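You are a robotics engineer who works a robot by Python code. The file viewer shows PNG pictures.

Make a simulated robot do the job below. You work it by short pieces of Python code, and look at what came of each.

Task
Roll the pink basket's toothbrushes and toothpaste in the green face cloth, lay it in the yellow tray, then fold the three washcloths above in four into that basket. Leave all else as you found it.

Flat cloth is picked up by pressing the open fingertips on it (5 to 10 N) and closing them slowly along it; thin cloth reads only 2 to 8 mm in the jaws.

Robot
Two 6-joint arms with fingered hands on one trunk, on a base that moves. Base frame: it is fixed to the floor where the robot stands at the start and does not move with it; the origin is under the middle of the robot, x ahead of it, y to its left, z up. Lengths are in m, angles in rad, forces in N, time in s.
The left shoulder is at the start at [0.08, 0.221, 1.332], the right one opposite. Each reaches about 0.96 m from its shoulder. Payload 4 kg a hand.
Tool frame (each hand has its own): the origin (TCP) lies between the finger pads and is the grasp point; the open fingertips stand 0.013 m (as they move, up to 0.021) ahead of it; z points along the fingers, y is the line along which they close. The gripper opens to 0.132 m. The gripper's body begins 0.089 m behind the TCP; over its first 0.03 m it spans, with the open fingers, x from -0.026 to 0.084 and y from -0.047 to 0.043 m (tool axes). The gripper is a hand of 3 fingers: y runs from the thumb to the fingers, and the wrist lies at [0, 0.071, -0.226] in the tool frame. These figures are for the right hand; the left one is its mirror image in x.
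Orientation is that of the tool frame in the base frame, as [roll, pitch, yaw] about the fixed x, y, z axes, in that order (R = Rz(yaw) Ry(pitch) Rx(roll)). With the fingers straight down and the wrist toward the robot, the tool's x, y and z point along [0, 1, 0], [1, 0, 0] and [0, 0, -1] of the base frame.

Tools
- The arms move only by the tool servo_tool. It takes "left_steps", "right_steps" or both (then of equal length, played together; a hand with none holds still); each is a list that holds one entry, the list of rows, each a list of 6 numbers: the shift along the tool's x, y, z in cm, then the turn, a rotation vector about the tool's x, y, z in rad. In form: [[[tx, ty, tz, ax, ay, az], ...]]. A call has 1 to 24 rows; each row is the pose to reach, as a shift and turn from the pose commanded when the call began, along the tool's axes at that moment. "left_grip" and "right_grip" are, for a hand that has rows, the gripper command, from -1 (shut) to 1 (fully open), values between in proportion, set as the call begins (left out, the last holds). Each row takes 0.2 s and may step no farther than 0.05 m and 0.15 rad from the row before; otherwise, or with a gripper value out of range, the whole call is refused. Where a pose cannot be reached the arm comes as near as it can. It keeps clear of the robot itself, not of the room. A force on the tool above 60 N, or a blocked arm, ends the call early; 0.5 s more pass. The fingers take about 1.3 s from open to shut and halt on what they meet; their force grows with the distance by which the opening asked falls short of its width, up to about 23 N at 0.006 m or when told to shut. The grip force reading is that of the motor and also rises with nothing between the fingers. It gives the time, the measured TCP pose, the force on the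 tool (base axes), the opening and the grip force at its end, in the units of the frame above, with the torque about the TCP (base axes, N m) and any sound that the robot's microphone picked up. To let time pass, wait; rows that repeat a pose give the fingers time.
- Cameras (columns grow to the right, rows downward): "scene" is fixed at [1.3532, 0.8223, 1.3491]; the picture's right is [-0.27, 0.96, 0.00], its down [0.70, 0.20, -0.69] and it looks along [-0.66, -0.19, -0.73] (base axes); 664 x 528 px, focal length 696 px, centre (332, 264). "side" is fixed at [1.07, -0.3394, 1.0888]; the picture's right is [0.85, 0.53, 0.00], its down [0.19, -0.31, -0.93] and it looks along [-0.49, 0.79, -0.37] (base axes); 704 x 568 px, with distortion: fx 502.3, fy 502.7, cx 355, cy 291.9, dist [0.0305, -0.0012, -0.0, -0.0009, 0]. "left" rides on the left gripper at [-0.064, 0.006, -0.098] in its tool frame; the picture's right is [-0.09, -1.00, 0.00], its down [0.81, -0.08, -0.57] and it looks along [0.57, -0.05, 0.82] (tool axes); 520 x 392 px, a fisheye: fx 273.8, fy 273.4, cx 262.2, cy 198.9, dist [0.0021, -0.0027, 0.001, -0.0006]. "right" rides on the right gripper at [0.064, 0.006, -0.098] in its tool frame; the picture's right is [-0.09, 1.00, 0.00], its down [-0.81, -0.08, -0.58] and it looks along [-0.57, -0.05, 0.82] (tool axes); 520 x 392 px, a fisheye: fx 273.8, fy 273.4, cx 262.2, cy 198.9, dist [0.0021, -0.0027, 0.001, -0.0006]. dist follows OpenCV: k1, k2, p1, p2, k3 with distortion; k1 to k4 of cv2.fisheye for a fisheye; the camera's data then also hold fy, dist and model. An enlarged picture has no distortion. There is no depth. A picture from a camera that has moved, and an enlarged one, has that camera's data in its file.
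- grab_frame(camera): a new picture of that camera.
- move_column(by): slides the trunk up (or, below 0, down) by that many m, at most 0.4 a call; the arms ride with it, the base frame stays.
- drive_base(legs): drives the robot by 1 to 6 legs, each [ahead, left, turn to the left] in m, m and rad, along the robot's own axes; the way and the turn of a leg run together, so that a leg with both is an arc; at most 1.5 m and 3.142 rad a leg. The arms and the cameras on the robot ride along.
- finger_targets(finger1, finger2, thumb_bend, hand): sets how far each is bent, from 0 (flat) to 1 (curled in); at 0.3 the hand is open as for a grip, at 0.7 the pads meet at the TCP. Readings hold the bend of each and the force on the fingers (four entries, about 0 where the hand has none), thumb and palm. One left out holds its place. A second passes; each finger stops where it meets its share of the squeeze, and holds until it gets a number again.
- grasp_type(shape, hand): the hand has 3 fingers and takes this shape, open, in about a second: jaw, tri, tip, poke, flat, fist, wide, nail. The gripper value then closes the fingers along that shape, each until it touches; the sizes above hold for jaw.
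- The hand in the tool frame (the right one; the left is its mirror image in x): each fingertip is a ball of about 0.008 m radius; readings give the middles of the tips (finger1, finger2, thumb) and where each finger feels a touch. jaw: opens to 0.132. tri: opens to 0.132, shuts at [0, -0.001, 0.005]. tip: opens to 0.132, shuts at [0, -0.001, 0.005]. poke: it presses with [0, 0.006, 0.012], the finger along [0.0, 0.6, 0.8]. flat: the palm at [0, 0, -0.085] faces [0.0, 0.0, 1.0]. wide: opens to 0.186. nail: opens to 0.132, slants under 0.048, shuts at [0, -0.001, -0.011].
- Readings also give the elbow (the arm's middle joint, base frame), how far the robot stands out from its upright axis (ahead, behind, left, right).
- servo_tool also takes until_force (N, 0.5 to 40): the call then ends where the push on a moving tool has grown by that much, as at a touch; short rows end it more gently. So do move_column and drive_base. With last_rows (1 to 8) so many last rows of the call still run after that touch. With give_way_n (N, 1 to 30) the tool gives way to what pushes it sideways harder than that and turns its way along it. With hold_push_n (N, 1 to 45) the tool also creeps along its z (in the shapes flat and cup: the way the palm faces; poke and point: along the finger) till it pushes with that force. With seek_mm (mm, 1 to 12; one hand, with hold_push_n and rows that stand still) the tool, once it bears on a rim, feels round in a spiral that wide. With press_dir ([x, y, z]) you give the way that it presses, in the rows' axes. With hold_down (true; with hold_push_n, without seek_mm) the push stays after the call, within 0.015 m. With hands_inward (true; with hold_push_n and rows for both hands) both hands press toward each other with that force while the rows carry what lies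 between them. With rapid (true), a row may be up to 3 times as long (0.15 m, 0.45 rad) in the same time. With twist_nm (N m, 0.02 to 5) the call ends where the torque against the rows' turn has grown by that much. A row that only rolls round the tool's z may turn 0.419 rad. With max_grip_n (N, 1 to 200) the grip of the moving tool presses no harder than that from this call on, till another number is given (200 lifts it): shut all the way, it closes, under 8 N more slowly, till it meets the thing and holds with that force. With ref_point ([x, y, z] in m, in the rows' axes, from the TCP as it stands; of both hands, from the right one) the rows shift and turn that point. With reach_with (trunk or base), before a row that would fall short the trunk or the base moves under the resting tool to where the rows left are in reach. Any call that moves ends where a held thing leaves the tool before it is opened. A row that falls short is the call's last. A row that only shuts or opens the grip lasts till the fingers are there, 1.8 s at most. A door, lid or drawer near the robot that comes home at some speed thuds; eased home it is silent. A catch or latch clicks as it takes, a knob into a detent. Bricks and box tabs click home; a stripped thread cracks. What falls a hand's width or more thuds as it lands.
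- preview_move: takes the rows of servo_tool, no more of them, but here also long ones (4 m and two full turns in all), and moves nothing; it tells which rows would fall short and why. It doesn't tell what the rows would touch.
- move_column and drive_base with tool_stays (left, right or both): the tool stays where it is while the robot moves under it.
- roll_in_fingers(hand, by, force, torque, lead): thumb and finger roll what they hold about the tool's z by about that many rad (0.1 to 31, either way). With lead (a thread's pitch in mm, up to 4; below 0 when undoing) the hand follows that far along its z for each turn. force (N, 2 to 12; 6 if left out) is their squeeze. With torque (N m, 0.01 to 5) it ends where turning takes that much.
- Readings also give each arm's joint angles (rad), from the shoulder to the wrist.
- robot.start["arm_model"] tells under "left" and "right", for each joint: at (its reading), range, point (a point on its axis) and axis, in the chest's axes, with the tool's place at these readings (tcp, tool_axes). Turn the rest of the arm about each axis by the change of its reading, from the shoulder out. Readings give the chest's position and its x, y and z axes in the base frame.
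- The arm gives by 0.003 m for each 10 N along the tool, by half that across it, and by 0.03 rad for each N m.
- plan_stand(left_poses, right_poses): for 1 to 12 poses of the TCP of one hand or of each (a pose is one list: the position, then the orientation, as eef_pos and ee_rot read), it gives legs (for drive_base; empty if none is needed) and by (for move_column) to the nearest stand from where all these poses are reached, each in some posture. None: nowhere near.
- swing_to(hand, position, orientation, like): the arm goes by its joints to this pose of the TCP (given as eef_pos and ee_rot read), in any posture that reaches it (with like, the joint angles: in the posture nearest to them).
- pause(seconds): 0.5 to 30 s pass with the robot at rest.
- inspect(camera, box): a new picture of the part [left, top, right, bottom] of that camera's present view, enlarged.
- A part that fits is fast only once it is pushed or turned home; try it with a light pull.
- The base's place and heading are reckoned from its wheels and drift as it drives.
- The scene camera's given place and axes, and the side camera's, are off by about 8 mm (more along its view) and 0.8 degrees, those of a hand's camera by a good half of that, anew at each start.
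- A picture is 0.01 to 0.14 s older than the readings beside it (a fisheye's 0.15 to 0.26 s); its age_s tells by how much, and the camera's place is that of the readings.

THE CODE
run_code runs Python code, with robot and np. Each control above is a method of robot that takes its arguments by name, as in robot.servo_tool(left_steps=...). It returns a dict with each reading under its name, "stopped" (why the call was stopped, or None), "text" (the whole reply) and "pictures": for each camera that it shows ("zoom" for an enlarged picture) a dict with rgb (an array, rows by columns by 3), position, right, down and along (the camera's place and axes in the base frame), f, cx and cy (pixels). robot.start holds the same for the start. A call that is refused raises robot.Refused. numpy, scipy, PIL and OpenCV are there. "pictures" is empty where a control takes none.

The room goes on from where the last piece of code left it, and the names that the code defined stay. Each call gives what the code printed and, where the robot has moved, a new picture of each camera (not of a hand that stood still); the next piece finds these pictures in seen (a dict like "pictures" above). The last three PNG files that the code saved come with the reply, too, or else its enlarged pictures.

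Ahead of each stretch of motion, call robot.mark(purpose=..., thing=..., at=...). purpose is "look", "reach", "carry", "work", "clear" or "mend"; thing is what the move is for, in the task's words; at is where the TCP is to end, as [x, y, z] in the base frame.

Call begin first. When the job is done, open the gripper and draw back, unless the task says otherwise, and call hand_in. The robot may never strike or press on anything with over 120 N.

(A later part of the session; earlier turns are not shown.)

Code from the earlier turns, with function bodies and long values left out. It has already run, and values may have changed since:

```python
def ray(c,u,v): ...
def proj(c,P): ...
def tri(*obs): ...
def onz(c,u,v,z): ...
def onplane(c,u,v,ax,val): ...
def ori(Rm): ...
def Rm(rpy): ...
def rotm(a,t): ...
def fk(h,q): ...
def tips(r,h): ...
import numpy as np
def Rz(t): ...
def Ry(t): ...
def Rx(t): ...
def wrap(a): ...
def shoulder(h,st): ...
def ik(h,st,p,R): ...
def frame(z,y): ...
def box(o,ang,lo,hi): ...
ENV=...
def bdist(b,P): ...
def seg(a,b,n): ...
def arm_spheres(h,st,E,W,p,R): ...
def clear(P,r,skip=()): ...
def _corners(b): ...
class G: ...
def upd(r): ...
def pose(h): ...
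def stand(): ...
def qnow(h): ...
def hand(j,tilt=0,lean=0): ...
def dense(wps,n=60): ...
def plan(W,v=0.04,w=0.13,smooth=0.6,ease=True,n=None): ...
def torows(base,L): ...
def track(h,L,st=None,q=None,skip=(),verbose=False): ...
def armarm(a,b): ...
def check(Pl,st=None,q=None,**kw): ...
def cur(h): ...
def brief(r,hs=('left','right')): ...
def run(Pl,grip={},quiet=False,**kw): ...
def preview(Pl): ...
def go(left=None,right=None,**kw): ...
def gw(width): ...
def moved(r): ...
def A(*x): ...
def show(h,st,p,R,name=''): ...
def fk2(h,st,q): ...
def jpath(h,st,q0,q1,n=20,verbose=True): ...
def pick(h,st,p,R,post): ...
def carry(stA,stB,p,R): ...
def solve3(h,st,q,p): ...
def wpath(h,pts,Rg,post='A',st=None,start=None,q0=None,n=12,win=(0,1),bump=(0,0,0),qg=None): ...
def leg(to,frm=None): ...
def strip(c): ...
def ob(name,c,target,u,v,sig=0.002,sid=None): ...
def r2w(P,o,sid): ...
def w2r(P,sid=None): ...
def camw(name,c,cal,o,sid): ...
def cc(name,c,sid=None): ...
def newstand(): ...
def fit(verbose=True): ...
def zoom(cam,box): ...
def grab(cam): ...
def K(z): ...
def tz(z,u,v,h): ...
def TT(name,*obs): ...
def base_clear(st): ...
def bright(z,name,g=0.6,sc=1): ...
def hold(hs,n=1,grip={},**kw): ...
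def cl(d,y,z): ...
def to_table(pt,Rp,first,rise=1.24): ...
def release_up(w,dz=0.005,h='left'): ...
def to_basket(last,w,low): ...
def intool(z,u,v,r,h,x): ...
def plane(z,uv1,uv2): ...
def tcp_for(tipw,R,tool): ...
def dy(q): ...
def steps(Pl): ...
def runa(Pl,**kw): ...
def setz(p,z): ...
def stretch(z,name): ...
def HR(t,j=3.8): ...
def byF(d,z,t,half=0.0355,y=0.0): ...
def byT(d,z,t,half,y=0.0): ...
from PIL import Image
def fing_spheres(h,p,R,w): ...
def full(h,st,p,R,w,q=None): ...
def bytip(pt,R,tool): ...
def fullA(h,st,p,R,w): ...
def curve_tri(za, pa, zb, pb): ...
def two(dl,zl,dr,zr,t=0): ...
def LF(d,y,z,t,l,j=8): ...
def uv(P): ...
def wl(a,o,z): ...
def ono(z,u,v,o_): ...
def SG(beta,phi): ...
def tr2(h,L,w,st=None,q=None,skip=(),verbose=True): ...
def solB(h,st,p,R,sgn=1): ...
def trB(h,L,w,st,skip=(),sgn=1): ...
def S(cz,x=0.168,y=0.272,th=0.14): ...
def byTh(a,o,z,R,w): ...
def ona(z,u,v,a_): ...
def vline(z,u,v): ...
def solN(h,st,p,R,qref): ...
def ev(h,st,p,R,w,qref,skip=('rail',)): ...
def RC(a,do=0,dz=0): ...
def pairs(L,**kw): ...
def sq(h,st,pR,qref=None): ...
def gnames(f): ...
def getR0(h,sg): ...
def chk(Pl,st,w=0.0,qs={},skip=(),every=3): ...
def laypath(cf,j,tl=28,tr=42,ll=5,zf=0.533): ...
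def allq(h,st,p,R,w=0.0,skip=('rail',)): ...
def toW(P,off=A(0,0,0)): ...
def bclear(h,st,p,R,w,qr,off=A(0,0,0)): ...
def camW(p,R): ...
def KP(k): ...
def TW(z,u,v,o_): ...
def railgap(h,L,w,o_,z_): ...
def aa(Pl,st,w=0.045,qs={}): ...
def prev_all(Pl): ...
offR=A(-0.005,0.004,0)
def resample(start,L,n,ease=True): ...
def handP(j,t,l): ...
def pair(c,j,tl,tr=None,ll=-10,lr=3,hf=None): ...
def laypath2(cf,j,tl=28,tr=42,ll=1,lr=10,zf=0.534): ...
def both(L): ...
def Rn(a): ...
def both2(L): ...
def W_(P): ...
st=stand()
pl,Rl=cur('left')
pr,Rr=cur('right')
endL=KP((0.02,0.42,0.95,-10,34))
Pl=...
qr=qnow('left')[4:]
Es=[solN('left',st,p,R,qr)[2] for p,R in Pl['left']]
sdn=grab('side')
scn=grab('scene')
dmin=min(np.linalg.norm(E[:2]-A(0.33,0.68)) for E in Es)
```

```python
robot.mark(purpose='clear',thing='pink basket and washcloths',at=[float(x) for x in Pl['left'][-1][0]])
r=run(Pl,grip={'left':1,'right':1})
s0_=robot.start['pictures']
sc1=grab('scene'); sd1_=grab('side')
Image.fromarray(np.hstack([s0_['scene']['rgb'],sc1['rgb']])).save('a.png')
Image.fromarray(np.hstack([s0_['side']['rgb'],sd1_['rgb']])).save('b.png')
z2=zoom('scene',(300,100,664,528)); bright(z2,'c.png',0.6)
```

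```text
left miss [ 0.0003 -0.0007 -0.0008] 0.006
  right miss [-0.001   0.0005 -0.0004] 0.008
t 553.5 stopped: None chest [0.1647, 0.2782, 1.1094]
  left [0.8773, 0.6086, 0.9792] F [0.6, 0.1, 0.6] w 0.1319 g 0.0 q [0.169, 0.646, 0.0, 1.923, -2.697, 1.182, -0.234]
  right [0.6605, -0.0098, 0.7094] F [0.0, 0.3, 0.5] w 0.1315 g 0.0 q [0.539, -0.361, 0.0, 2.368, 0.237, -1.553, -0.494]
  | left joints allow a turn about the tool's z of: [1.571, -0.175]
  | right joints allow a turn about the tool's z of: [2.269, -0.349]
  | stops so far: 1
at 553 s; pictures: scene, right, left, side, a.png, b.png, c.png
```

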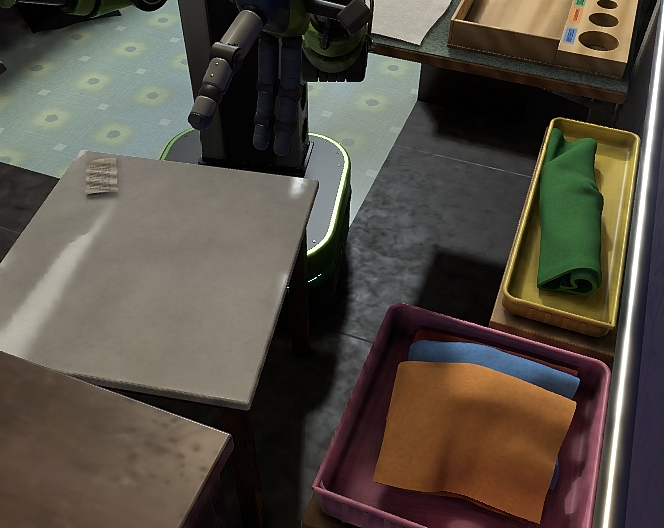

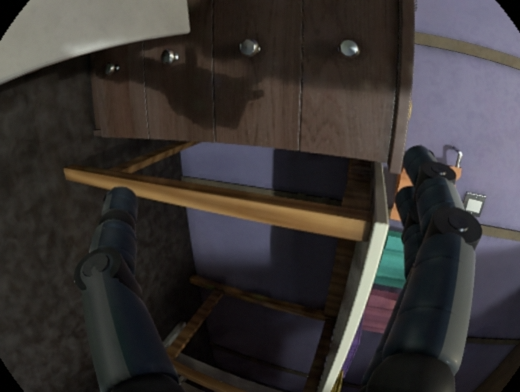

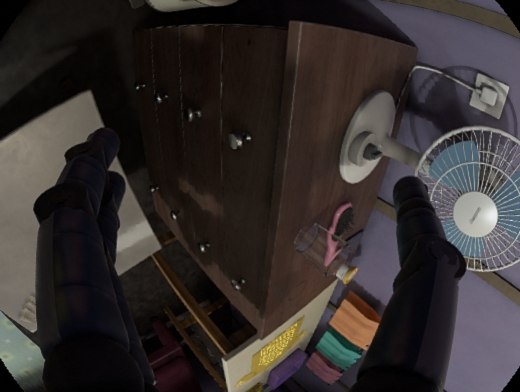

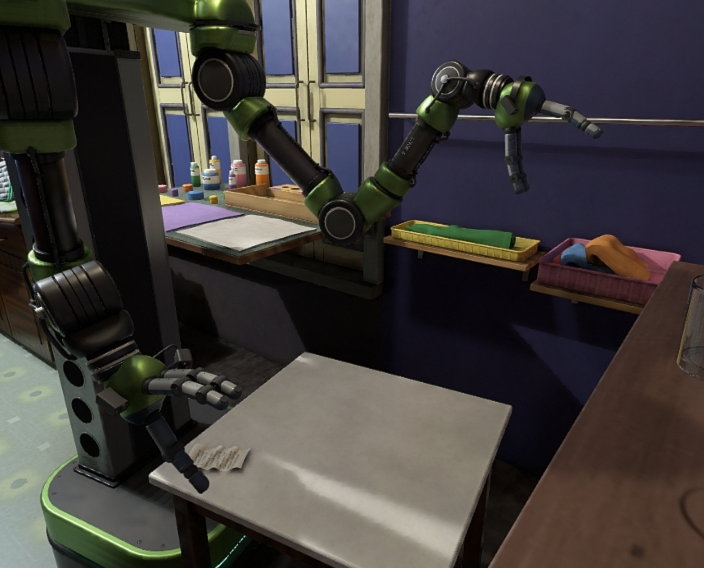

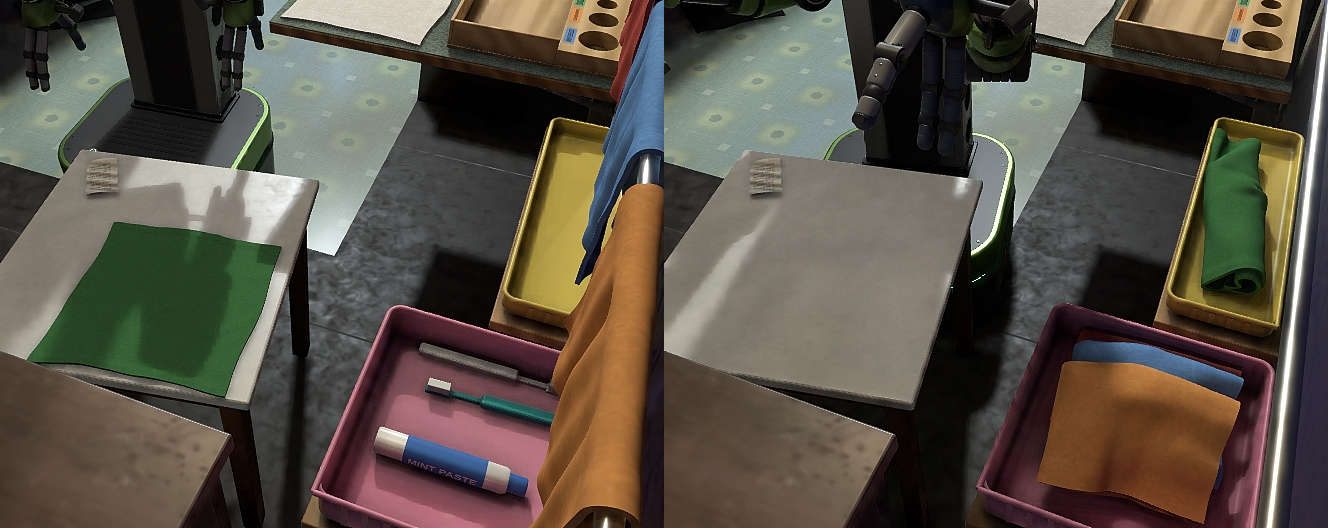

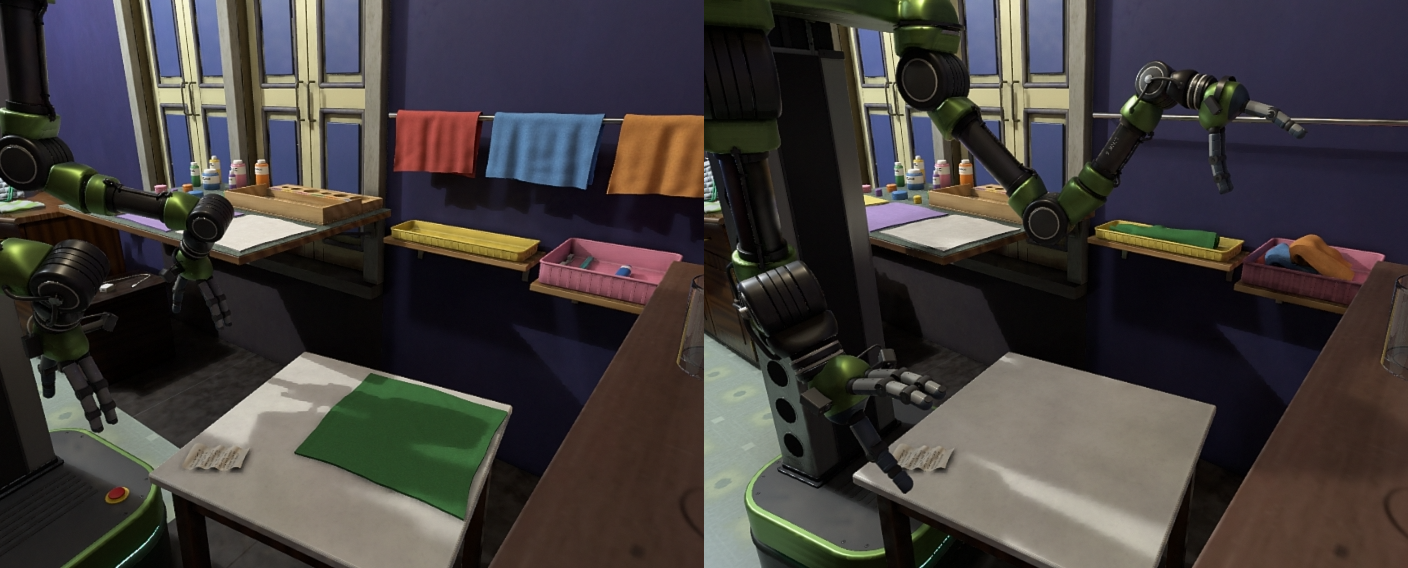

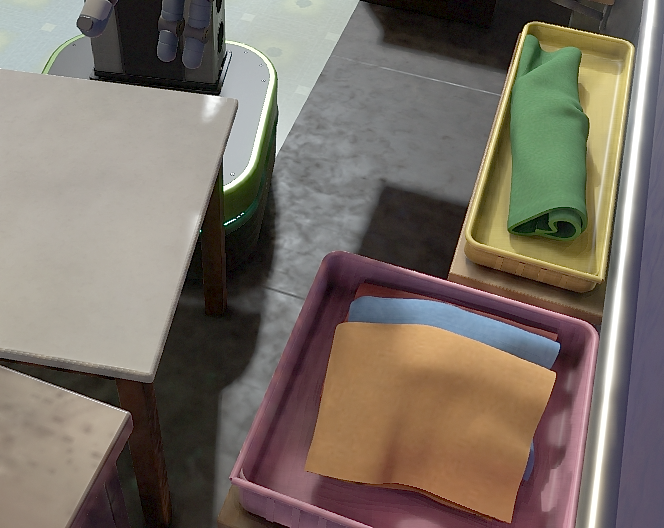

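Request:
hand_in()

```text
Handed in.
```

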